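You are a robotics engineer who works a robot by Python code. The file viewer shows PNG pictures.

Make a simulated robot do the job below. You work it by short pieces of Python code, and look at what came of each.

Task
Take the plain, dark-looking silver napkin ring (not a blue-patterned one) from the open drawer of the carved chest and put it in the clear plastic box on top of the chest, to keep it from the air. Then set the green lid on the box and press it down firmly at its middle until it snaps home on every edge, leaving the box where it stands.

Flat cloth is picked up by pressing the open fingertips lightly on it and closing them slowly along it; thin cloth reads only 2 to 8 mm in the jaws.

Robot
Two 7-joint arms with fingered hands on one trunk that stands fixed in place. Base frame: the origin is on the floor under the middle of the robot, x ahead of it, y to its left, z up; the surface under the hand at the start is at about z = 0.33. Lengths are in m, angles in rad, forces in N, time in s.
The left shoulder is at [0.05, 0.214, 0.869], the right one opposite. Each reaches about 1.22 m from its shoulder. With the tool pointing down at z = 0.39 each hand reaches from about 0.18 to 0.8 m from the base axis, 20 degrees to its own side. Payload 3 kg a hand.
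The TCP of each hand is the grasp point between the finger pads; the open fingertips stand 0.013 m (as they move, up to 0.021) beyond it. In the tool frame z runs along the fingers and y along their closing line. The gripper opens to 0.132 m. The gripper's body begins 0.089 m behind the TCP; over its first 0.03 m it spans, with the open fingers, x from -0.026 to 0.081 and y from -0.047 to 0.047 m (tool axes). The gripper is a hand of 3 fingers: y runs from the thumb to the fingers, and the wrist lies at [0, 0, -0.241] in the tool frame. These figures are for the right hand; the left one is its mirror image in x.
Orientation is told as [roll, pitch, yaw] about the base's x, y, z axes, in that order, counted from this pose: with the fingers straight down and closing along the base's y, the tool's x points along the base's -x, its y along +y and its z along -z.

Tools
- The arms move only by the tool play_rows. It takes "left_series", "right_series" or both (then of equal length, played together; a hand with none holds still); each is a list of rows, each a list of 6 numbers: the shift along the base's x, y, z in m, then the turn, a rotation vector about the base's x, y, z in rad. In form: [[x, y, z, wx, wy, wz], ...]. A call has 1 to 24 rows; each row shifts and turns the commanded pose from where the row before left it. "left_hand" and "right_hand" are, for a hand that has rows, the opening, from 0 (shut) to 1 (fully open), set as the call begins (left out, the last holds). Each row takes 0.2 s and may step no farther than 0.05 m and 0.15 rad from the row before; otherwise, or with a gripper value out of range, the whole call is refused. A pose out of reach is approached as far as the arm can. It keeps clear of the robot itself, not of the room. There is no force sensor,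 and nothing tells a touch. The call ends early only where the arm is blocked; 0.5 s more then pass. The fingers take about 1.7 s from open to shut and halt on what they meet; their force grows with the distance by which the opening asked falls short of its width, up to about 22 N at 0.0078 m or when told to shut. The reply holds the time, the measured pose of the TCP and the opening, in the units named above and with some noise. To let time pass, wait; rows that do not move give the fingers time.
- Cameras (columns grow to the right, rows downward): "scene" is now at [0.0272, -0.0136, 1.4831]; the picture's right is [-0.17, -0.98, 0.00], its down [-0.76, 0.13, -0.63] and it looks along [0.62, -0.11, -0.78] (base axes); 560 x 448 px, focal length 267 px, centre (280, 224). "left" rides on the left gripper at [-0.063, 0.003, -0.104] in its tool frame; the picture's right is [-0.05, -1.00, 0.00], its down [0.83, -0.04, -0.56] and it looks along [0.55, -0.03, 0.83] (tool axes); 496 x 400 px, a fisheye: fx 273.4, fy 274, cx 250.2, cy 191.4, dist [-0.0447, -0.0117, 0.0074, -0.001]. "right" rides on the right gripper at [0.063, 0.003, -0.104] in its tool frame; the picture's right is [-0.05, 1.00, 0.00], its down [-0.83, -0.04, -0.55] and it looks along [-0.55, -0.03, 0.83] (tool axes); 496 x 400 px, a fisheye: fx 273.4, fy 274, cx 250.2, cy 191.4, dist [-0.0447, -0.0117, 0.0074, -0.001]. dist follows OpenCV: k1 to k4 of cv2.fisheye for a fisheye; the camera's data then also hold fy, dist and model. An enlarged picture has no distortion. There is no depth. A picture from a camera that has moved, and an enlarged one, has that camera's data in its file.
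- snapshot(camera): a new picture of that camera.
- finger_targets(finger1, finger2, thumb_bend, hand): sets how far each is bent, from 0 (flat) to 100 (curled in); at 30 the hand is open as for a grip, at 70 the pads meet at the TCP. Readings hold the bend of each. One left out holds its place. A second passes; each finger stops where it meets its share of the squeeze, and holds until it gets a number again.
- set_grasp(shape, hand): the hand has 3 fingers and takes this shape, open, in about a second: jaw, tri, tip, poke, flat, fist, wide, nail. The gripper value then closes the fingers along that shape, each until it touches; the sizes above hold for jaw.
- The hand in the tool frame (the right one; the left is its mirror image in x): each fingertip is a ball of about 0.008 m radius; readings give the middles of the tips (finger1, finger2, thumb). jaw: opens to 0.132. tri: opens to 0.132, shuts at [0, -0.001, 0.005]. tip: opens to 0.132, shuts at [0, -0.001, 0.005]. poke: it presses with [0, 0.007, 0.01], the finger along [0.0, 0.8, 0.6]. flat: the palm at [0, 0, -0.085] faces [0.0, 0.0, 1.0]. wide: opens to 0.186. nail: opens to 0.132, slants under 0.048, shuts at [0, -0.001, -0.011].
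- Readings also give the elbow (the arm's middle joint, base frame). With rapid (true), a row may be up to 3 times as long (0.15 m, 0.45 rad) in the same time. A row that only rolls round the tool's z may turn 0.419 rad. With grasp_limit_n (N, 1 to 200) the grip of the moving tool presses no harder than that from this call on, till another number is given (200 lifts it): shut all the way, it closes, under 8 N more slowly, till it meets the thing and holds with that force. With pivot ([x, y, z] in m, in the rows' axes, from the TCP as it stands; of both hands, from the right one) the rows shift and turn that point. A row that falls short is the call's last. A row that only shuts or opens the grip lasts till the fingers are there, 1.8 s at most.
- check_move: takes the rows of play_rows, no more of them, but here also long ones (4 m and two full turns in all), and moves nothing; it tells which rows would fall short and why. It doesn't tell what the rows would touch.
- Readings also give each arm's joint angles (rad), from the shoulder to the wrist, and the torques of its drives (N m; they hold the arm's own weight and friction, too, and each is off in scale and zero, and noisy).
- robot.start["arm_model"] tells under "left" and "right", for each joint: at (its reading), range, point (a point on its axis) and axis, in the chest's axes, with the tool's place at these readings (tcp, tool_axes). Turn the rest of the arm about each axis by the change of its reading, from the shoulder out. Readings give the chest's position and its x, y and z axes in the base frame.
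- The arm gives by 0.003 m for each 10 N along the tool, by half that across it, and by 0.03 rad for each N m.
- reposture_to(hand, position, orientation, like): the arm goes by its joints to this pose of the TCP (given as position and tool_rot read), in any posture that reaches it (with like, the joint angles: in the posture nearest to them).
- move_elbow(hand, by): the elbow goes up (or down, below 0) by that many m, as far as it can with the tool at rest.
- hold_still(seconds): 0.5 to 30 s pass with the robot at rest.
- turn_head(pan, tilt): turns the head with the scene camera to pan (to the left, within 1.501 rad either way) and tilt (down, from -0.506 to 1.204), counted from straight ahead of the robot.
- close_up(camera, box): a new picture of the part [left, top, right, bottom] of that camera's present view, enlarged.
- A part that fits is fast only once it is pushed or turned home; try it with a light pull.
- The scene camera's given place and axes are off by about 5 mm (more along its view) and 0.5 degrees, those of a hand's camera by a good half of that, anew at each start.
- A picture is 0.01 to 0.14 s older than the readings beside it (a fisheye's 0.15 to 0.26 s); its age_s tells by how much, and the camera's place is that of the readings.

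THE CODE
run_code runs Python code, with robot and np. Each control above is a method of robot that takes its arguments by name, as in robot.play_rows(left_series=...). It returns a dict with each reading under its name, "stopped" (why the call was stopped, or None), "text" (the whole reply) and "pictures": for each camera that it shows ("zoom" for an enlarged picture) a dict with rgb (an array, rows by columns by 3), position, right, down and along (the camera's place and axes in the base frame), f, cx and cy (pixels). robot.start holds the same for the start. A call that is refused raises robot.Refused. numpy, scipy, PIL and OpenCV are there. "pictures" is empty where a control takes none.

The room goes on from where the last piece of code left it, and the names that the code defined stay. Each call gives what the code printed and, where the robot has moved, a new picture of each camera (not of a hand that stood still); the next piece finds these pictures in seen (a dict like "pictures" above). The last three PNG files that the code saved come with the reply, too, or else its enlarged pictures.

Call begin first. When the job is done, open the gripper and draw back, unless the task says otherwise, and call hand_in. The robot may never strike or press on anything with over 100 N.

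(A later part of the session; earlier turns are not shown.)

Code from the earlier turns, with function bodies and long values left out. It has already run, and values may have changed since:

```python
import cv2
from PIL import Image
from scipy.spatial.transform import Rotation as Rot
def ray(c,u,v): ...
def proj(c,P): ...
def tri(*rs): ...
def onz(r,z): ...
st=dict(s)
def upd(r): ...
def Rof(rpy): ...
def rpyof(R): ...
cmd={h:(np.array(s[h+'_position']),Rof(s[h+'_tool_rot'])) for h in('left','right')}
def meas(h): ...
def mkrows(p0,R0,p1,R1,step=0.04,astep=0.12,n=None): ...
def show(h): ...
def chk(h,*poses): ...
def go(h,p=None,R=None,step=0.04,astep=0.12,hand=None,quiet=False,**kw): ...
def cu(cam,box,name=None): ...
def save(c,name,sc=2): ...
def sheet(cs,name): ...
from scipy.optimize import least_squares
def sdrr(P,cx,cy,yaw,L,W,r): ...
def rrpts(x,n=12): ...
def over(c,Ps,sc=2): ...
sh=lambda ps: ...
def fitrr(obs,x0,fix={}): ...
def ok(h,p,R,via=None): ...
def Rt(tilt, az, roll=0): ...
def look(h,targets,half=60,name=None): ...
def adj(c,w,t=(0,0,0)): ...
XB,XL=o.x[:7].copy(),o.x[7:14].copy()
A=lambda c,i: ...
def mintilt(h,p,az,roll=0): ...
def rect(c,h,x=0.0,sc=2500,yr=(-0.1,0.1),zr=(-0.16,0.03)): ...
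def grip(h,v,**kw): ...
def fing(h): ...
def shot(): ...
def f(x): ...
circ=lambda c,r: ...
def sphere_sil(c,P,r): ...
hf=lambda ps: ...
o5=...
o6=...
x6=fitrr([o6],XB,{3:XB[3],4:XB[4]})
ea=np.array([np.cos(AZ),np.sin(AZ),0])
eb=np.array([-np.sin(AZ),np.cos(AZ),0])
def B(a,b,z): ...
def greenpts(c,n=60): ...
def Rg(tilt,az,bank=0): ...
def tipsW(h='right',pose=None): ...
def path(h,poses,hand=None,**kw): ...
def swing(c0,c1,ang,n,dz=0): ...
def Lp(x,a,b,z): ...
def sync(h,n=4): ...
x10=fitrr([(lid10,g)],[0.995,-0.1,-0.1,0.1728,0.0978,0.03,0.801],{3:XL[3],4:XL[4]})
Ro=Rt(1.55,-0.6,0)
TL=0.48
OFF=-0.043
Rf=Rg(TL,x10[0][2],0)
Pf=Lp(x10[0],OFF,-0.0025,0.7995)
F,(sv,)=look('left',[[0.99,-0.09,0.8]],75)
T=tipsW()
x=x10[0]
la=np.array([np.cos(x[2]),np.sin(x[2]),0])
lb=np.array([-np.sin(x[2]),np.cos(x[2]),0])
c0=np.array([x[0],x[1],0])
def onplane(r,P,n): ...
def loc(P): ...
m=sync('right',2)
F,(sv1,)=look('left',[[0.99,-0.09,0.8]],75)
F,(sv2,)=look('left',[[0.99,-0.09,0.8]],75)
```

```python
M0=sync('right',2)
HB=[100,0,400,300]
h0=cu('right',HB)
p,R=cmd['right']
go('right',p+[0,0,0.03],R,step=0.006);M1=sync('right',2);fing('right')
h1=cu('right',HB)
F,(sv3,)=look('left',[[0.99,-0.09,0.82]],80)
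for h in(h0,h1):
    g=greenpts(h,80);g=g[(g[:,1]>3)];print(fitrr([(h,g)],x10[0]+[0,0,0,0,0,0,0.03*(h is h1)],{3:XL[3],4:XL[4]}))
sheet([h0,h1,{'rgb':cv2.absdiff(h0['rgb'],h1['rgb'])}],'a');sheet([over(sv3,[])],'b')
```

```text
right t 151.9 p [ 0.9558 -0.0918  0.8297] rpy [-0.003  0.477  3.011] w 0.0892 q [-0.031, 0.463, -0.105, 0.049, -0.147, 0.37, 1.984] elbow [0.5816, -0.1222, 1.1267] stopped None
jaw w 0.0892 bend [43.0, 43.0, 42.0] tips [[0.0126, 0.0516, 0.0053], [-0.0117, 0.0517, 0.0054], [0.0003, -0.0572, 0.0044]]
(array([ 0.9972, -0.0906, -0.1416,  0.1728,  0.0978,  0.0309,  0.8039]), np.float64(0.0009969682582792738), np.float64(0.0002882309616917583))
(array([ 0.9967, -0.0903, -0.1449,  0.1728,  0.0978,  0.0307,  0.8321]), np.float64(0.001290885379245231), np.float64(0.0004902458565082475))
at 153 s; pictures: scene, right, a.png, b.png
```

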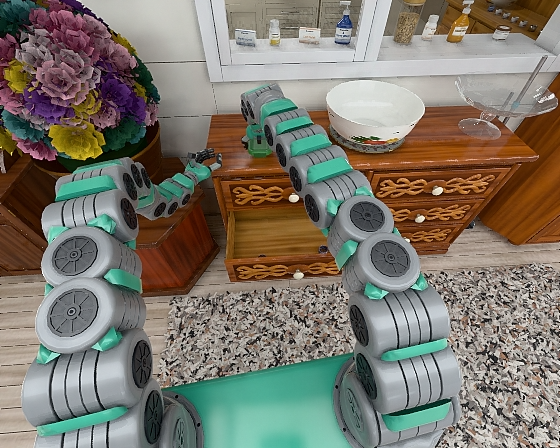

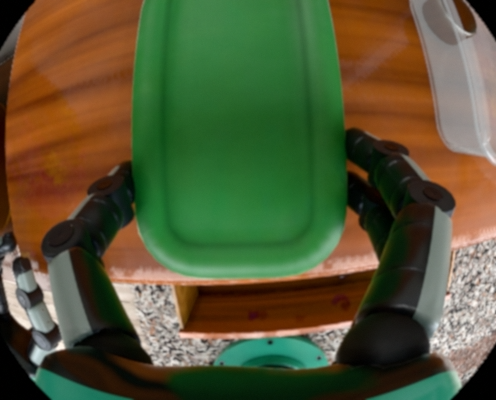

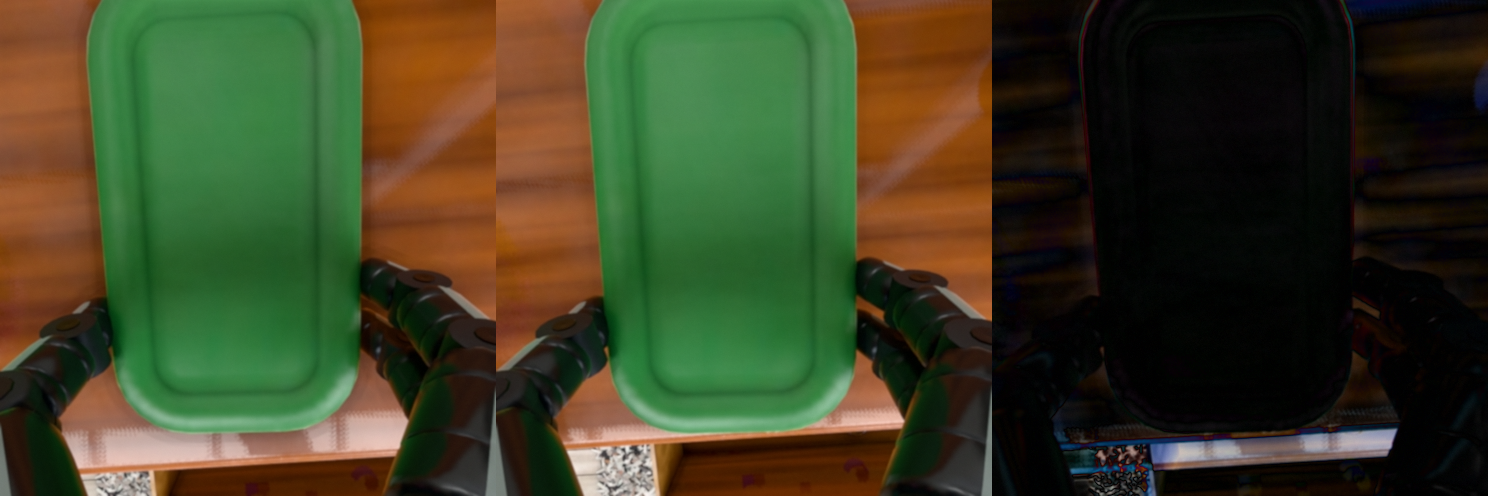

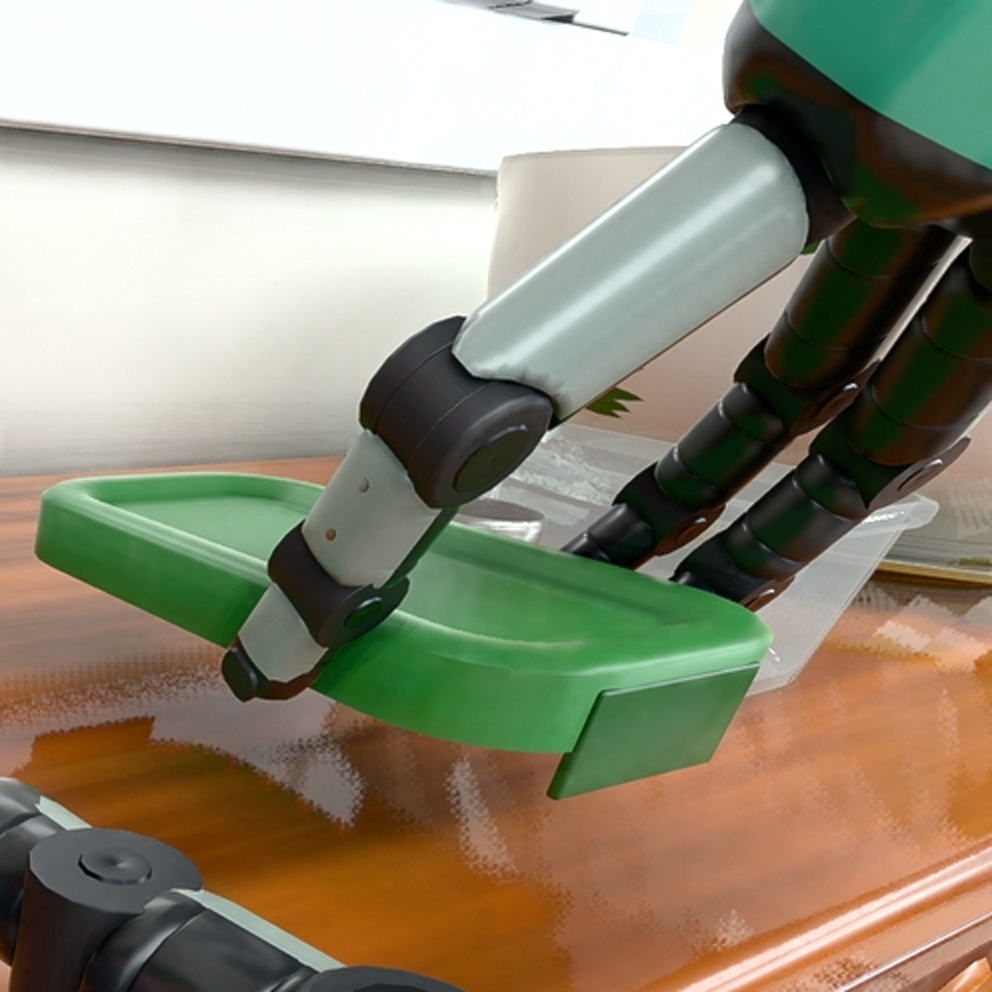

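```python
xin=np.array([0.9972,-0.0906,-0.1416,0.1728,0.0978,0.0309,0.8039])
# lid frame in the tool frame
Lt=M0[1].T@(np.array([xin[0],xin[1],xin[6]])-M0[0]);LR=M0[1].T@Rot.from_euler('z',xin[2]).as_matrix()
def handfor(c,yaw,pitch=0,roll=0):
    R=Rot.from_euler('xyz',[roll,pitch,yaw]).as_matrix()@LR.T
    return np.array(c)-R@Lt,R
pv,Rv=handfor([1.0,-0.10,0.90],-0.11)
go('right',cmd['right'][0]+[0,0,0.05],None,step=0.015)
pv,Rv=handfor([1.005,-0.175,0.885],-0.11)
print(ok('right',pv,Rv),ok('right',*handfor([1.021,-0.277,0.87],-0.11)))
go('right',pv,Rv,step=0.015);M2=sync('right',2)
bx=cu('right',[290,0,496,206])
Ro=Rt(1.55,-0.85,0)
print(ok('left',[0.985,0.02,0.835],Ro))
sheet([over(bx,[rrpts(x6[0])])],'a')
```

```text
right t 154.3 p [ 0.9561 -0.0888  0.88  ] rpy [0.    0.474 3.01 ] w 0.0892 q [-0.042, 0.457, -0.099, 0.019, -0.136, 0.417, 1.96] elbow [0.581, -0.1244, 1.1477] stopped None
(True, 'every row is in reach') (True, 'every row is in reach')
right t 155.9 p [ 0.9655 -0.1767  0.8815] rpy [-0.001  0.476  3.039] w 0.0892 q [0.021, 0.447, -0.061, 0.037, -0.07, 0.396, 1.787] elbow [0.5867, -0.1844, 1.1568] stopped None
(True, 'every row is in reach')
at 157 s; pictures: scene, right, a.png
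```

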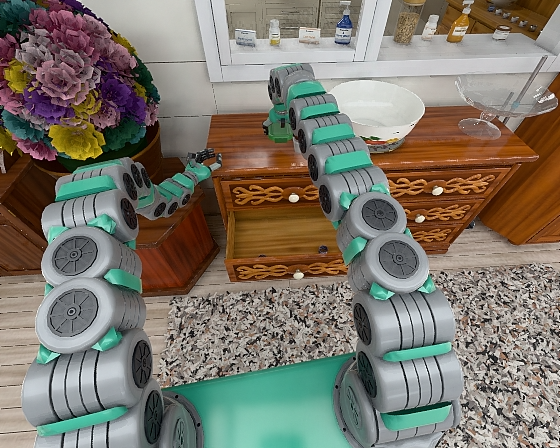

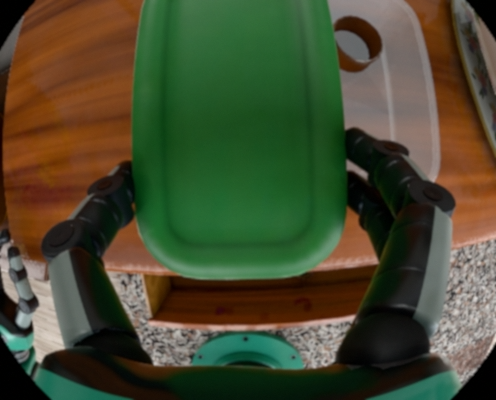

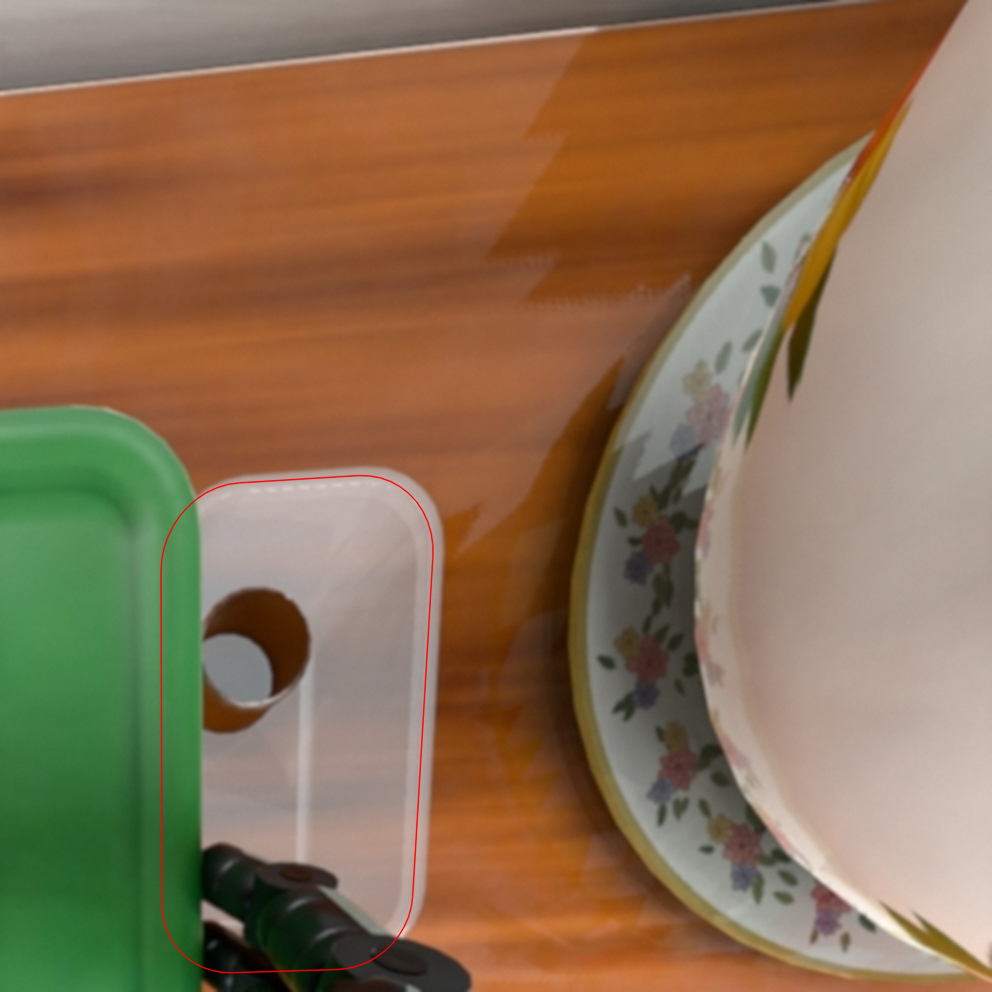

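```python
go('right',*handfor([0.985,-0.125,0.88],-0.11),step=0.015);M3=sync('right',2)
bx2=cu('right',[330,0,496,166])
go('right',*handfor([1.015,-0.25,0.89],-0.11),step=0.015)
go('left',[0.985,0.02,0.835],Ro,step=0.015,astep=0.06);ML=sync('left',2)
F=robot.snapshot(camera='left')['pictures']['left'];pp=proj(F,[1.02,-0.277,0.835]);print(pp)
LB=[pp[0]-85,max(0,pp[1]-85),pp[0]+85,max(0,pp[1]-85)+170]
lv=cu('left',LB)
XB2=np.array([1.019,-0.277,-0.11,0.1684,0.0925,0.0266,0.837])
sheet([over(bx2,[rrpts(XB2)])],'a');sheet([over(lv,[rrpts(XB2)])],'b')
```

```text
right t 158.1 p [ 0.9431 -0.1266  0.8747] rpy [0.    0.476 3.039] w 0.0892 q [-0.021, 0.412, -0.08, 0.096, -0.089, 0.354, 1.883] elbow [0.569, -0.1478, 1.1828] stopped None
right t 161.3 p [ 0.9714 -0.2503  0.8857] rpy [-0.001  0.476  3.039] w 0.0893 q [0.052, 0.463, -0.017, 0.009, -0.033, 0.417, 1.658] elbow [0.5896, -0.2307, 1.1485] stopped None
left t 163.0 p [0.9857 0.023  0.8328] rpy [ 0.23  -1.548 -1.079] w 0.0139 q [0.166, 0.525, -0.063, 0.166, -1.122, -0.346, 2.351] elbow [0.5883, 0.2659, 0.983] stopped None
[373.8551  89.6563]
at 164 s; pictures: scene, right, left, a.png, b.png
```

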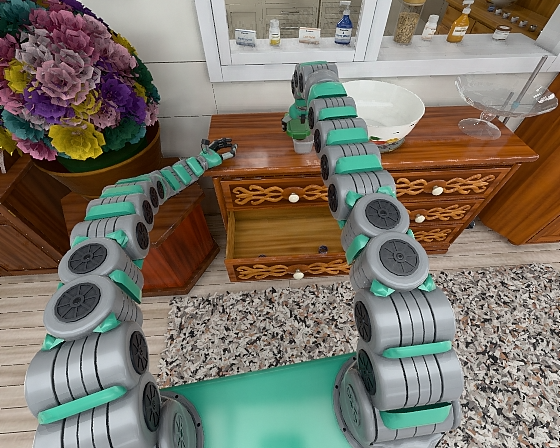

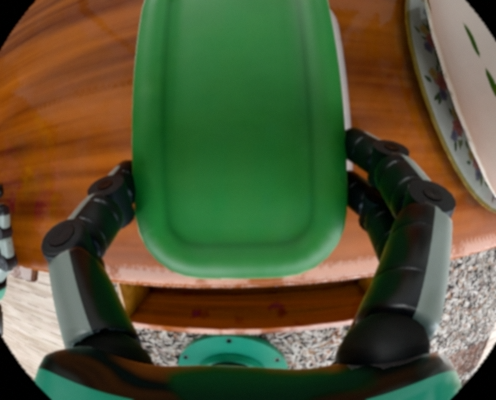

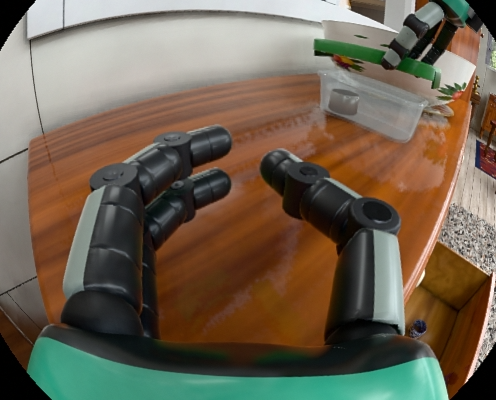

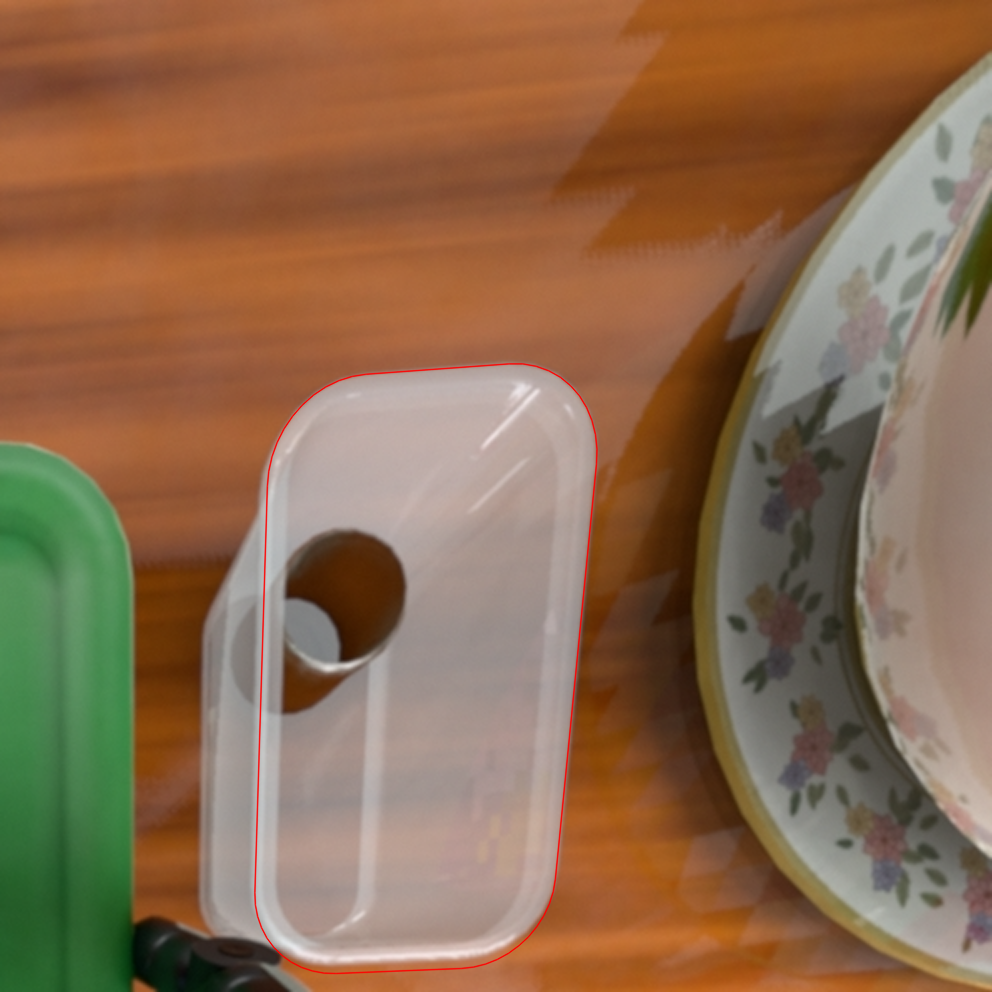

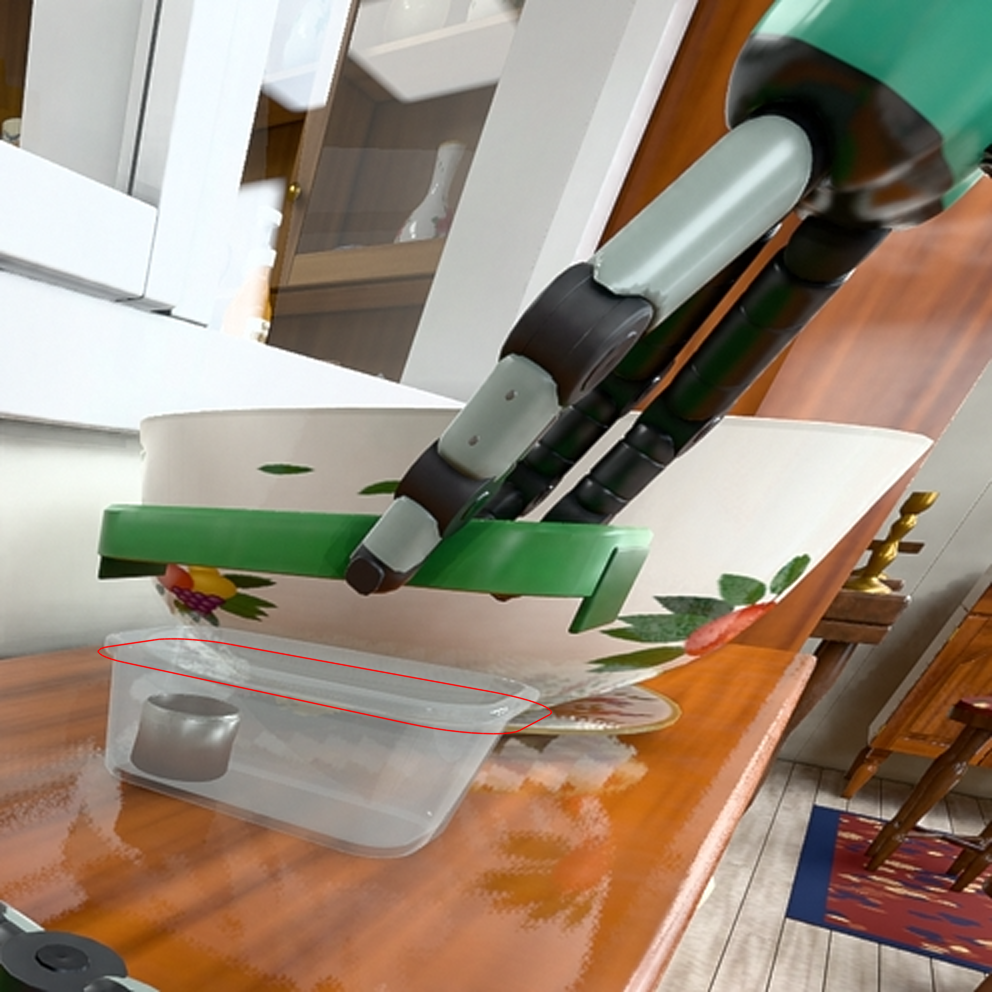

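```python
o8=(bx2,hf([(262,490),(275,440),(305,398),(350,376),(430,369),(515,363),(560,376),(588,408),(598,450),(585,600),(570,750),(554,885),(538,925),(505,953),(465,963),(400,966),(330,967),(290,957),(254,880),(258,700)]))
o9=(bx,hf([(230,478),(300,471),(370,466),(410,477),(436,507),(443,545),(436,700),(425,900),(412,935)]))
print(fitrr([o8],XB2,{3:0.1684,4:0.0925}));print(fitrr([o8,o9],XB2));print(fitrr([o8,o9,o5,o6],XB2))
def lidfit6(c,g,c0,R0,dims=(0.1728,0.0978,0.0305)):
    rs=[ray(c,*p) for p in g]
    def f(x):
        R=Rot.from_rotvec(x[3:]).as_matrix()@R0;cc=c0+x[:3]
        P=np.array([R.T@(onplane(r,cc,R[:,2])-cc) for r in rs])
        return sdrr(P,0,0,0,*dims)
    o=least_squares(f,np.zeros(6),x_scale=0.01,loss='soft_l1',f_scale=0.0005)
    R=Rot.from_rotvec(o.x[3:]).as_matrix()@R0
    return c0+o.x[:3],R,o.fun.std()
def lidnow():
    m=sync('right',2);z=cu('right',[60,0,420,300]);g=greenpts(z,100);g=g[(g[:,1]>3)]
    c,R,e=lidfit6(z,g,m[0]+m[1]@Lt,m[1]@LR)
    print('lid by fk',m[0]+m[1]@Lt,Rot.from_matrix(m[1]@LR).as_euler('xyz'),'by cam',c,Rot.from_matrix(R).as_euler('xyz'),round(e,5));return z
def side(cs,ctr,look,half=(0.12,0.06),sc=6000):
    look=np.array(look,float);r=np.cross(look,[0,0,1]);r/=np.linalg.norm(r);d=np.cross(look,r)
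    U,V=np.meshgrid(np.arange(-half[0],half[0],1/sc),np.arange(-half[1],half[1],1/sc))
    Pw=np.array(ctr)+U[...,None]*r+V[...,None]*d;out=np.zeros(U.shape+(3,),'u1')
    for c in cs:
        P=Pw-c['position']
        u=c['cx']+c['f']*(P@c['right'])/(P@c['along'])-0.5;v=c['cy']+c['f']*(P@c['down'])/(P@c['along'])-0.5
        im=cv2.remap(c['rgb'],u.astype('f4'),v.astype('f4'),cv2.INTER_CUBIC)
        m=(u>1)&(v>1)&(u<c['rgb'].shape[1]-2)&(v<c['rgb'].shape[0]-2);out[m]=im[m]
    return {'rgb':out}
def sideview(name):
    cs=[cu('left',[300,25,450,175]),cu('left',[305,35,385,115]),cu('left',[365,55,445,135])]
    for c in cs[1:]:
        for k in('position','right','down','along'):c[k]=cs[0][k]
    im=side(cs,B(0,0.047,0.838),-eb);Image.fromarray(im['rgb']).save(name+'.png');return cs
go('right',*handfor([1.020,-0.277,0.875],-0.11),step=0.008)
z=lidnow();cs=sideview('b');sheet([over(z,[])],'a')
```

```text
(array([ 1.02  , -0.2776, -0.105 ,  0.1684,  0.0925,  0.026 ,  0.8365]), np.float64(0.0012387584954364136), np.float64(0.0005617922691669155))
(array([ 1.0192, -0.2764, -0.1032,  0.1655,  0.0935,  0.0256,  0.8377]), np.float64(0.0010896448249218538), np.float64(0.00043270935128656964))
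(array([ 1.0183, -0.277 , -0.1088,  0.166 ,  0.0928,  0.0262,  0.837 ]), np.float64(0.003306134994203208), np.float64(0.0011271626979509858))
right t 165.2 p [ 0.9782 -0.2774  0.8722] rpy [-0.003  0.477  3.039] w 0.0893 q [0.07, 0.487, -0.005, -0.021, -0.019, 0.429, 1.616] elbow [0.5954, -0.2509, 1.1197] stopped None
lid by fk [ 1.0196 -0.276   0.8743] [ 0.0013  0.003  -0.1129] by cam [ 1.0208 -0.2766  0.8725] [ 0.0088  0.0388 -0.1098] 0.00036
at 166 s; pictures: scene, right, b.png, a.png
```

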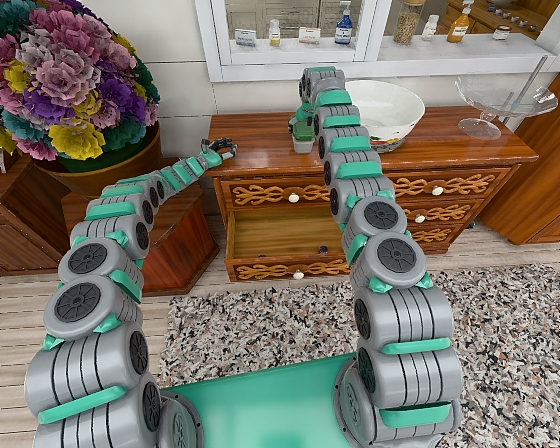

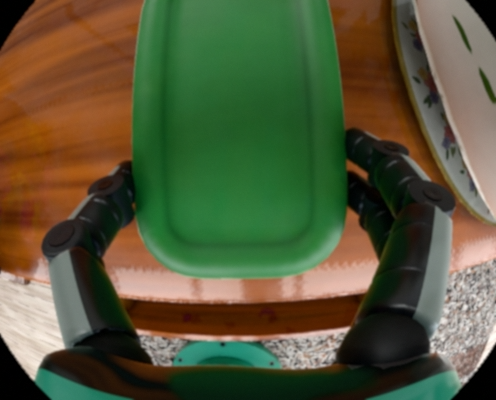

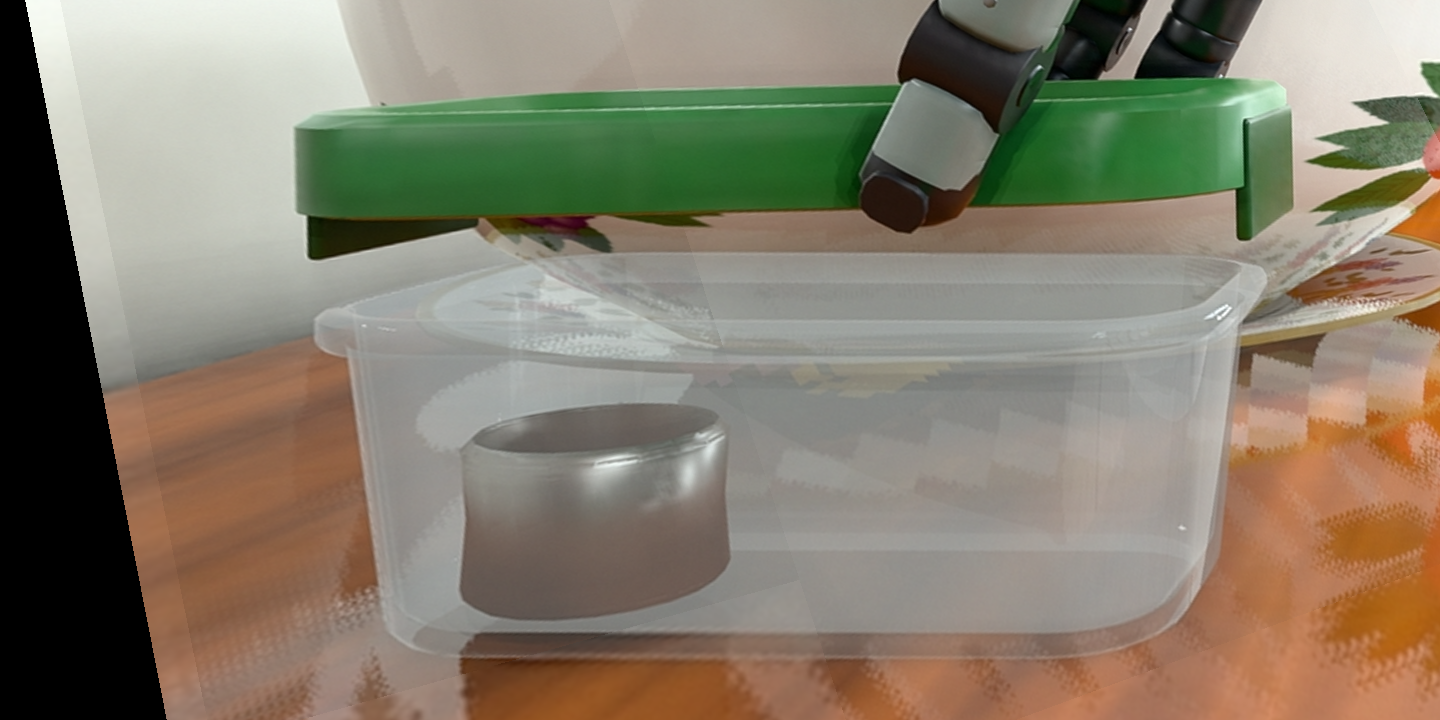

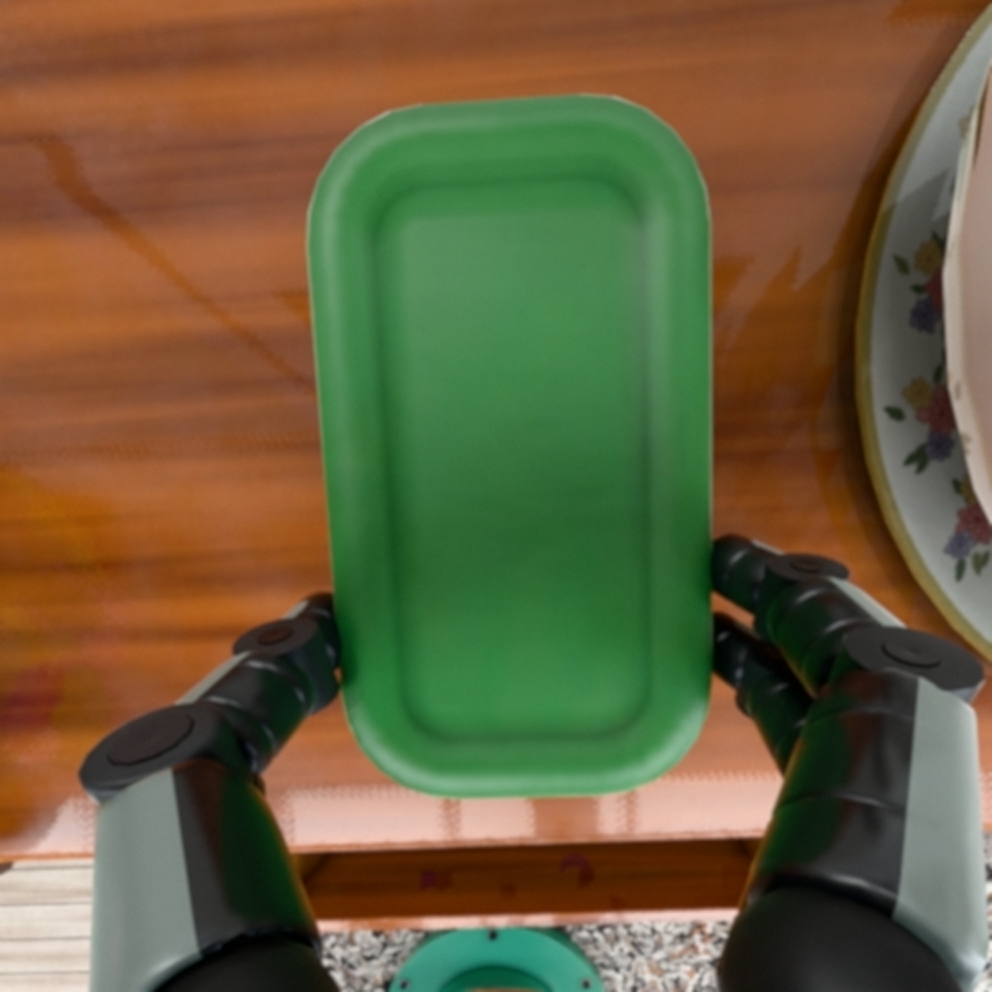

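```python
PIT=-0.024
go('right',*handfor([1.0203,-0.2775,0.867],-0.108,PIT),step=0.004,astep=0.02)
z=lidnow();cs=sideview('b')
def endview(name):
    z=cu('scene',[280,112,330,162])
    im=side([z],B(-0.084,0,0.835),ea,half=(0.08,0.07),sc=6000);Image.fromarray(im['rgb']).save(name+'.png');return z
z=endview('a')
```

```text
right t 167.2 p [ 0.9773 -0.2783  0.8612] rpy [0.003 0.492 3.038] w 0.0893 q [0.068, 0.468, -0.003, 0.019, -0.021, 0.389, 1.616] elbow [0.594, -0.2494, 1.1328] stopped None
lid by fk [ 1.019  -0.2774  0.8658] [-0.0011 -0.017  -0.1163] by cam [ 1.0214 -0.2767  0.8651] [ 0.0066  0.0203 -0.1106] 0.00038
at 168 s; pictures: scene, right, b.png, a.png
```

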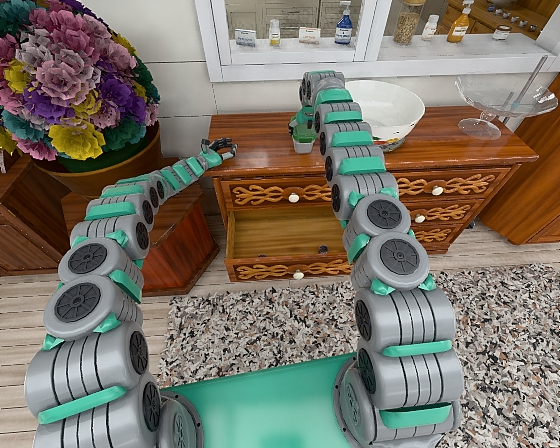

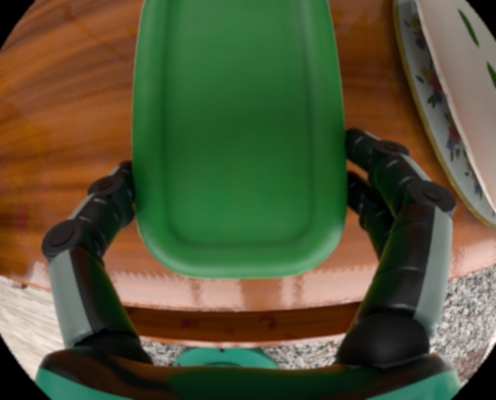

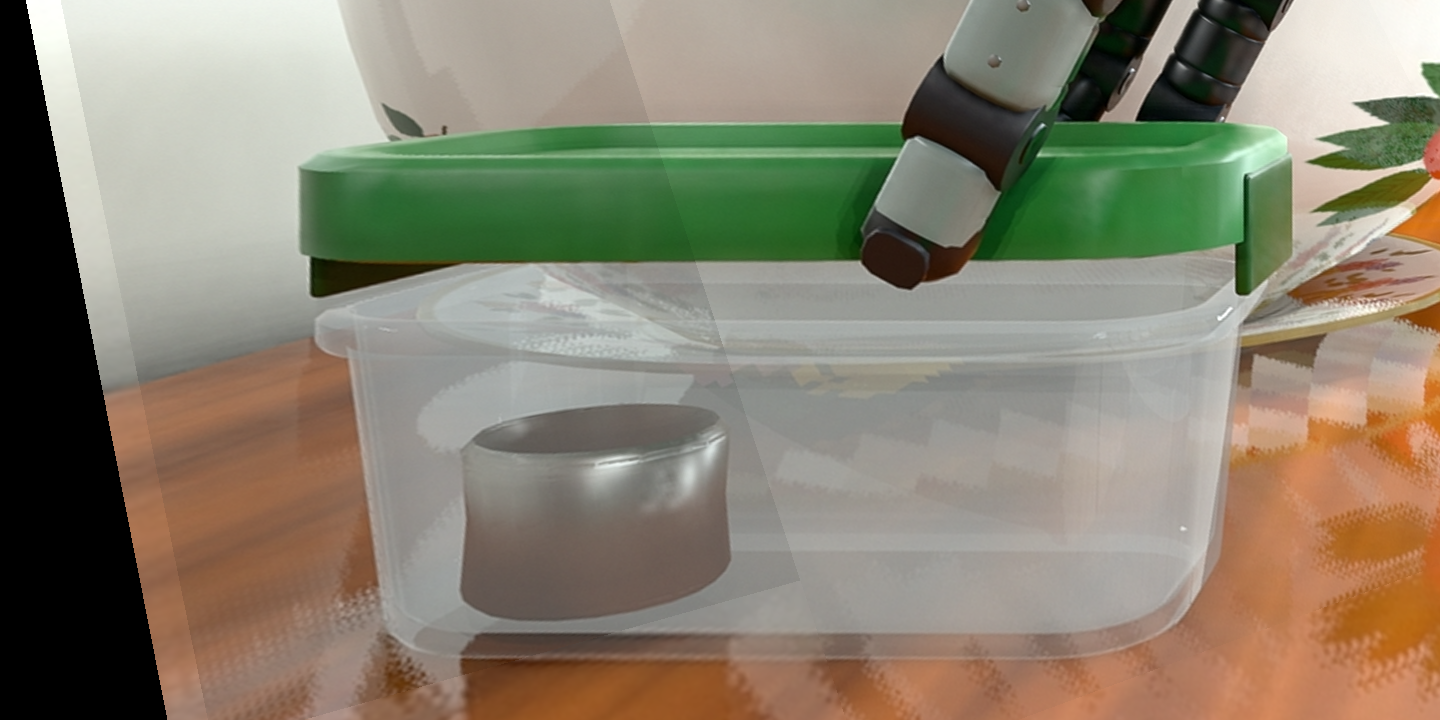

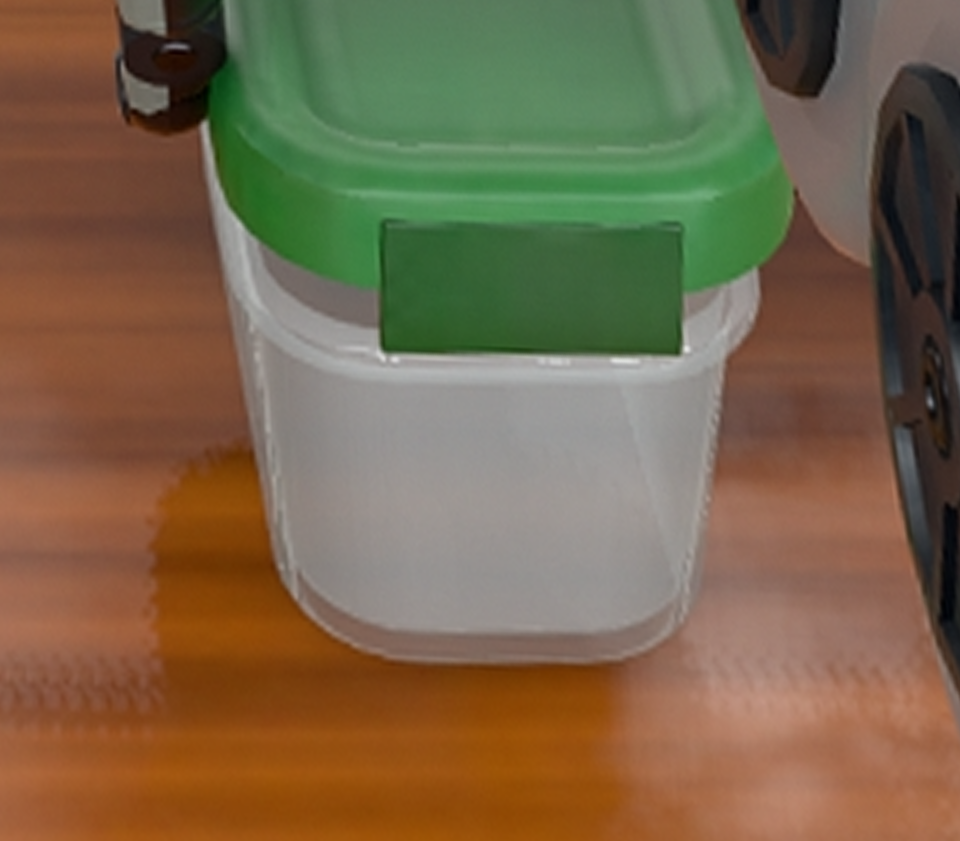

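```python
go('right',*handfor([1.0205,-0.275,0.866],-0.104,PIT),step=0.004,astep=0.02)
z=lidnow();cs=sideview('b');z=endview('a')
```

```text
right t 168.9 p [ 0.9796 -0.2758  0.8608] rpy [0.002 0.504 3.047] w 0.0893 q [0.07, 0.463, -0.005, 0.03, -0.019, 0.377, 1.611] elbow [0.5898, -0.249, 1.1351] stopped None
lid by fk [ 1.0207 -0.2745  0.865 ] [-0.0001 -0.027  -0.1058] by cam [ 1.0202 -0.2753  0.8643] [ 0.0073  0.012  -0.1029] 0.00037
at 170 s; pictures: scene, b.png, a.png
```

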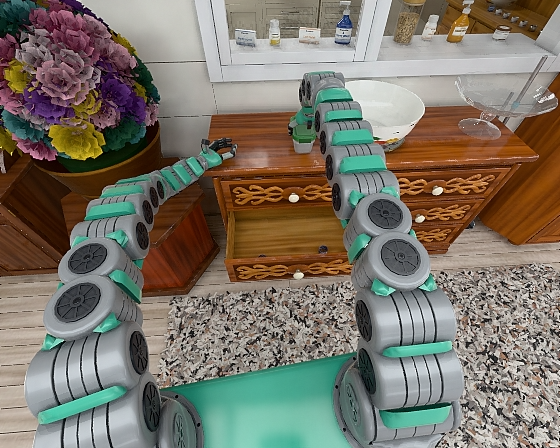

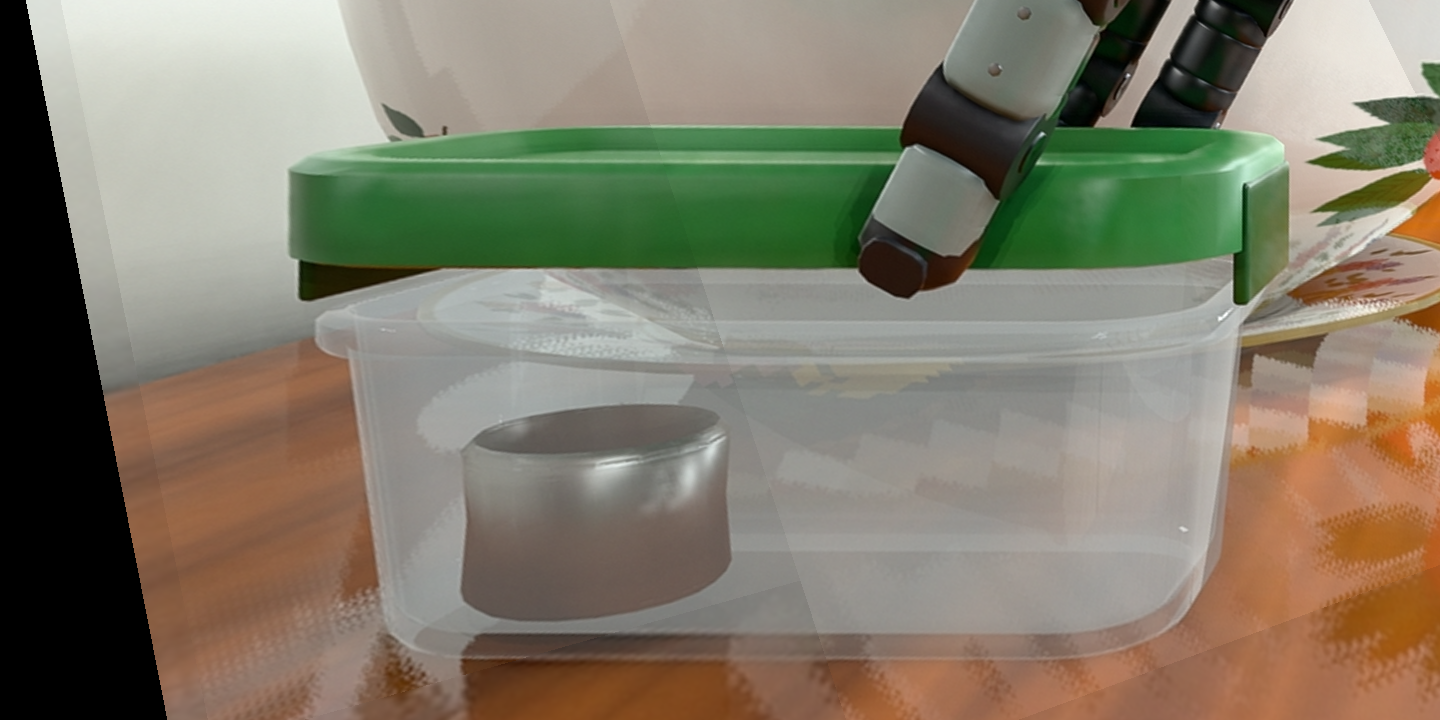

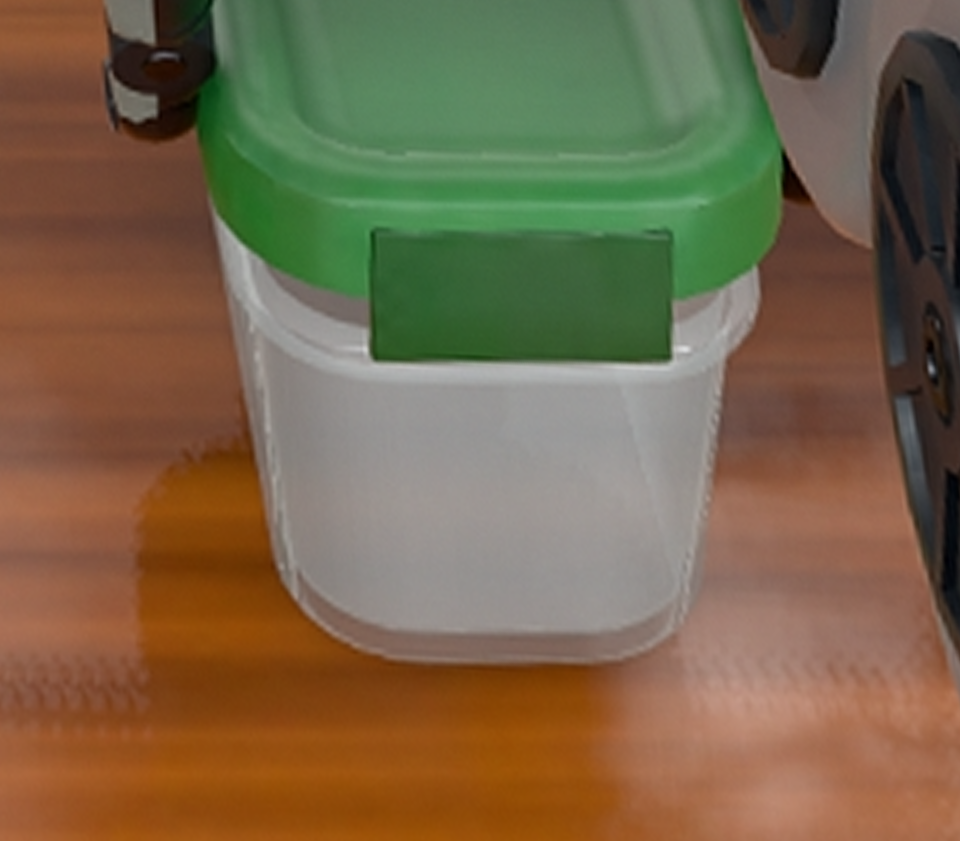

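```python
go('right',*handfor([1.0197,-0.2748,0.859],-0.104,PIT),step=0.002,astep=0.02)
z=lidnow();cs=sideview('b');z=endview('a');fing('right');print(st['right_joint torques'])
```

```text
right t 171.2 p [ 0.9777 -0.2763  0.8554] rpy [0.002 0.504 3.047] w 0.0893 q [0.068, 0.463, -0.005, 0.037, -0.019, 0.368, 1.611] elbow [0.5935, -0.2472, 1.132] stopped None
lid by fk [ 1.019  -0.2751  0.8599] [-0.0001 -0.027  -0.1058] by cam [ 1.02   -0.2756  0.8573] [ 0.0074  0.0138 -0.1026] 0.00038
jaw w 0.0893 bend [43.0, 43.0, 42.0] tips [[0.0126, 0.0516, 0.0053], [-0.0117, 0.0517, 0.0054], [0.0003, -0.0572, 0.0044]]
[0.95, -22.46, -0.4, -5.65, -0.48, -0.64, -0.17]
at 172 s; pictures: scene, right, b.png, a.png
```

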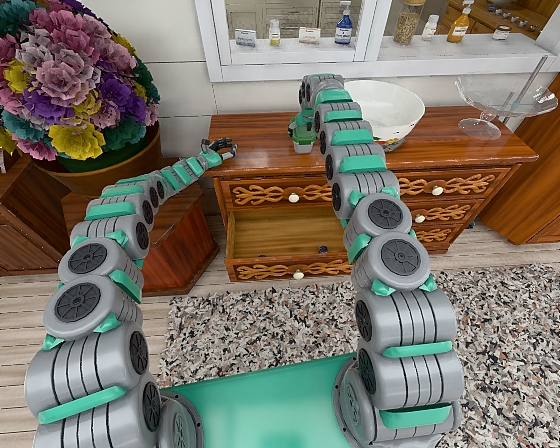

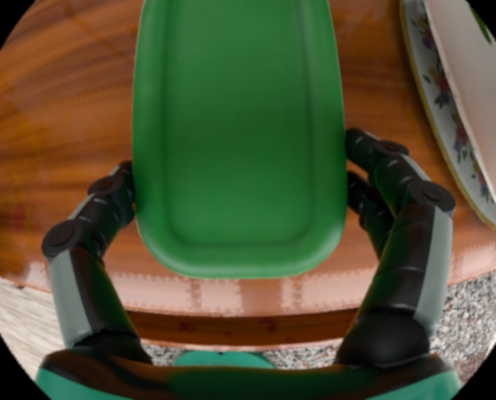

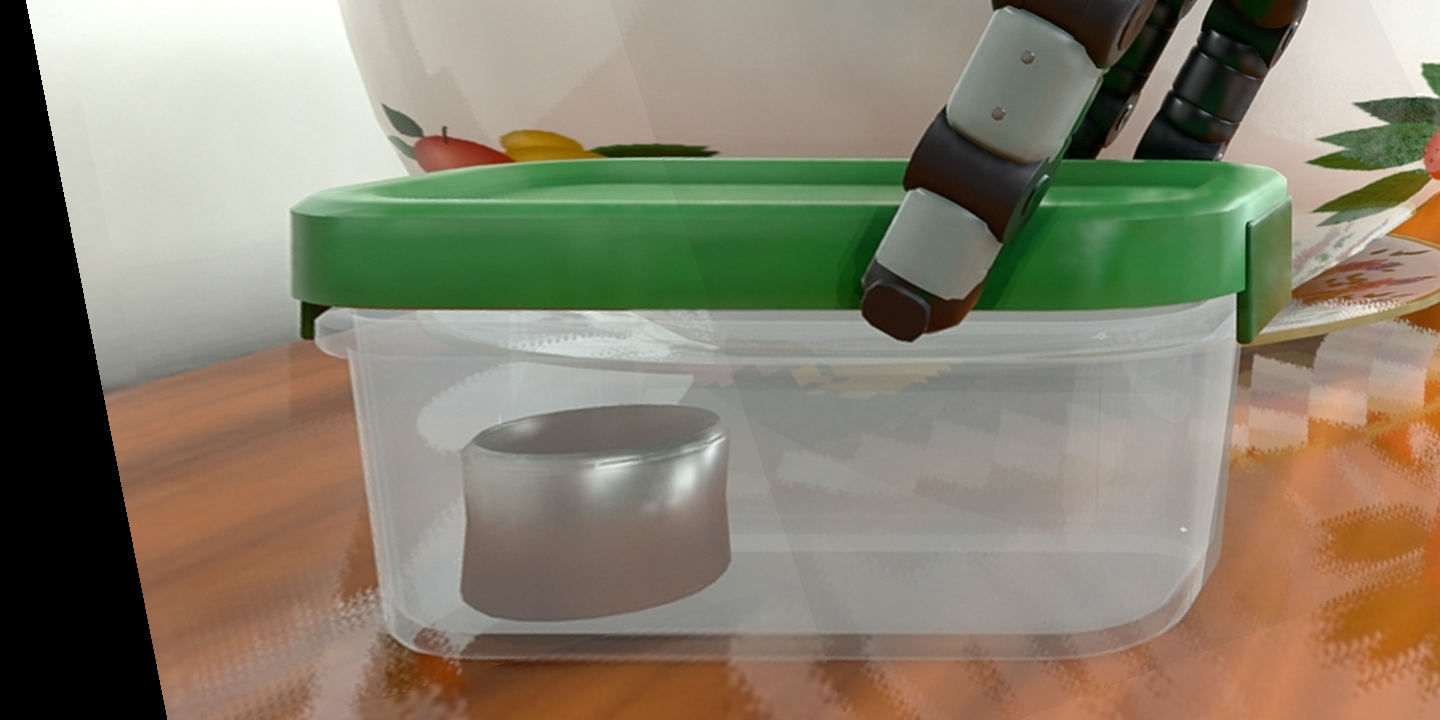

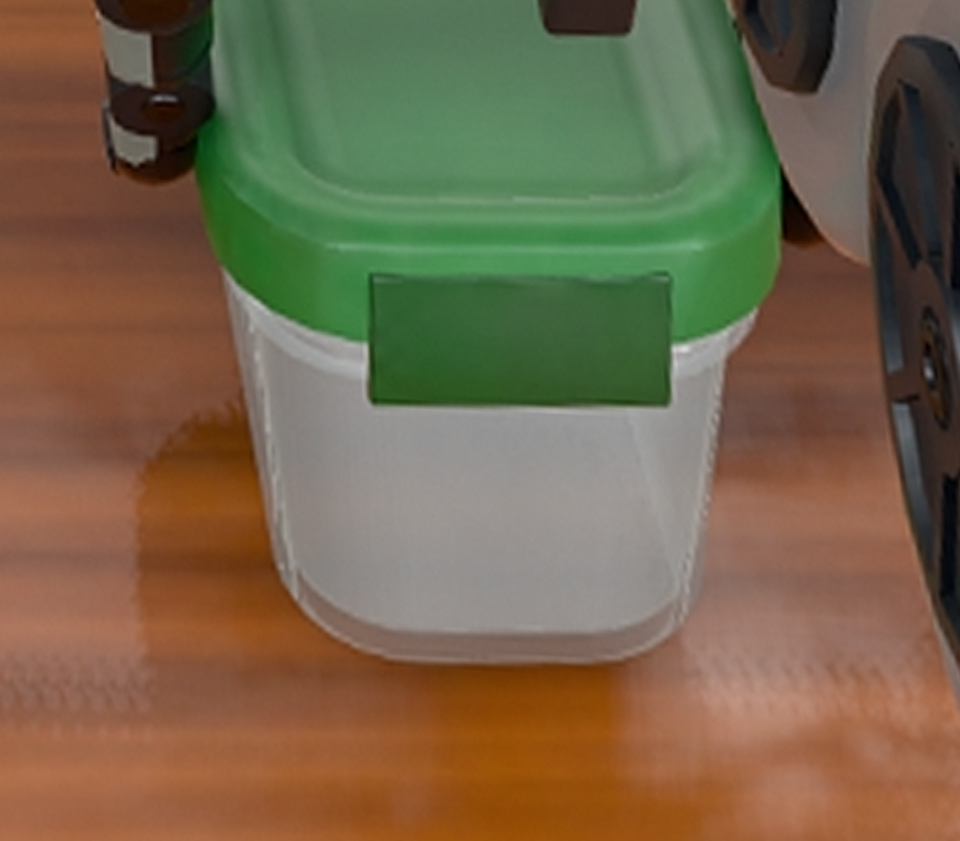

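```python
go('right',*handfor([1.0195,-0.2748,0.853],-0.104,PIT),step=0.0015,astep=0.02)
z=lidnow();cs=sideview('b');z=endview('a');fing('right');print(st['right_joint torques'])
```

```text
right t 173.4 p [ 0.9785 -0.2768  0.8479] rpy [0.001 0.5   3.047] w 0.0893 q [0.068, 0.463, -0.005, 0.04, -0.019, 0.363, 1.611] elbow [0.5942, -0.2484, 1.1302] stopped None
lid by fk [ 1.02   -0.2754  0.8527] [ 0.0007 -0.024  -0.1044] by cam [ 1.0209 -0.2751  0.8515] [ 0.0078  0.0114 -0.1012] 0.00038
jaw w 0.0893 bend [43.0, 43.0, 42.0] tips [[0.0126, 0.0516, 0.0053], [-0.0117, 0.0517, 0.0054], [0.0003, -0.0572, 0.0044]]
[0.78, -23.06, -0.44, -4.15, -0.44, -0.67, -0.15]
at 174 s; pictures: scene, right, b.png, a.png
```

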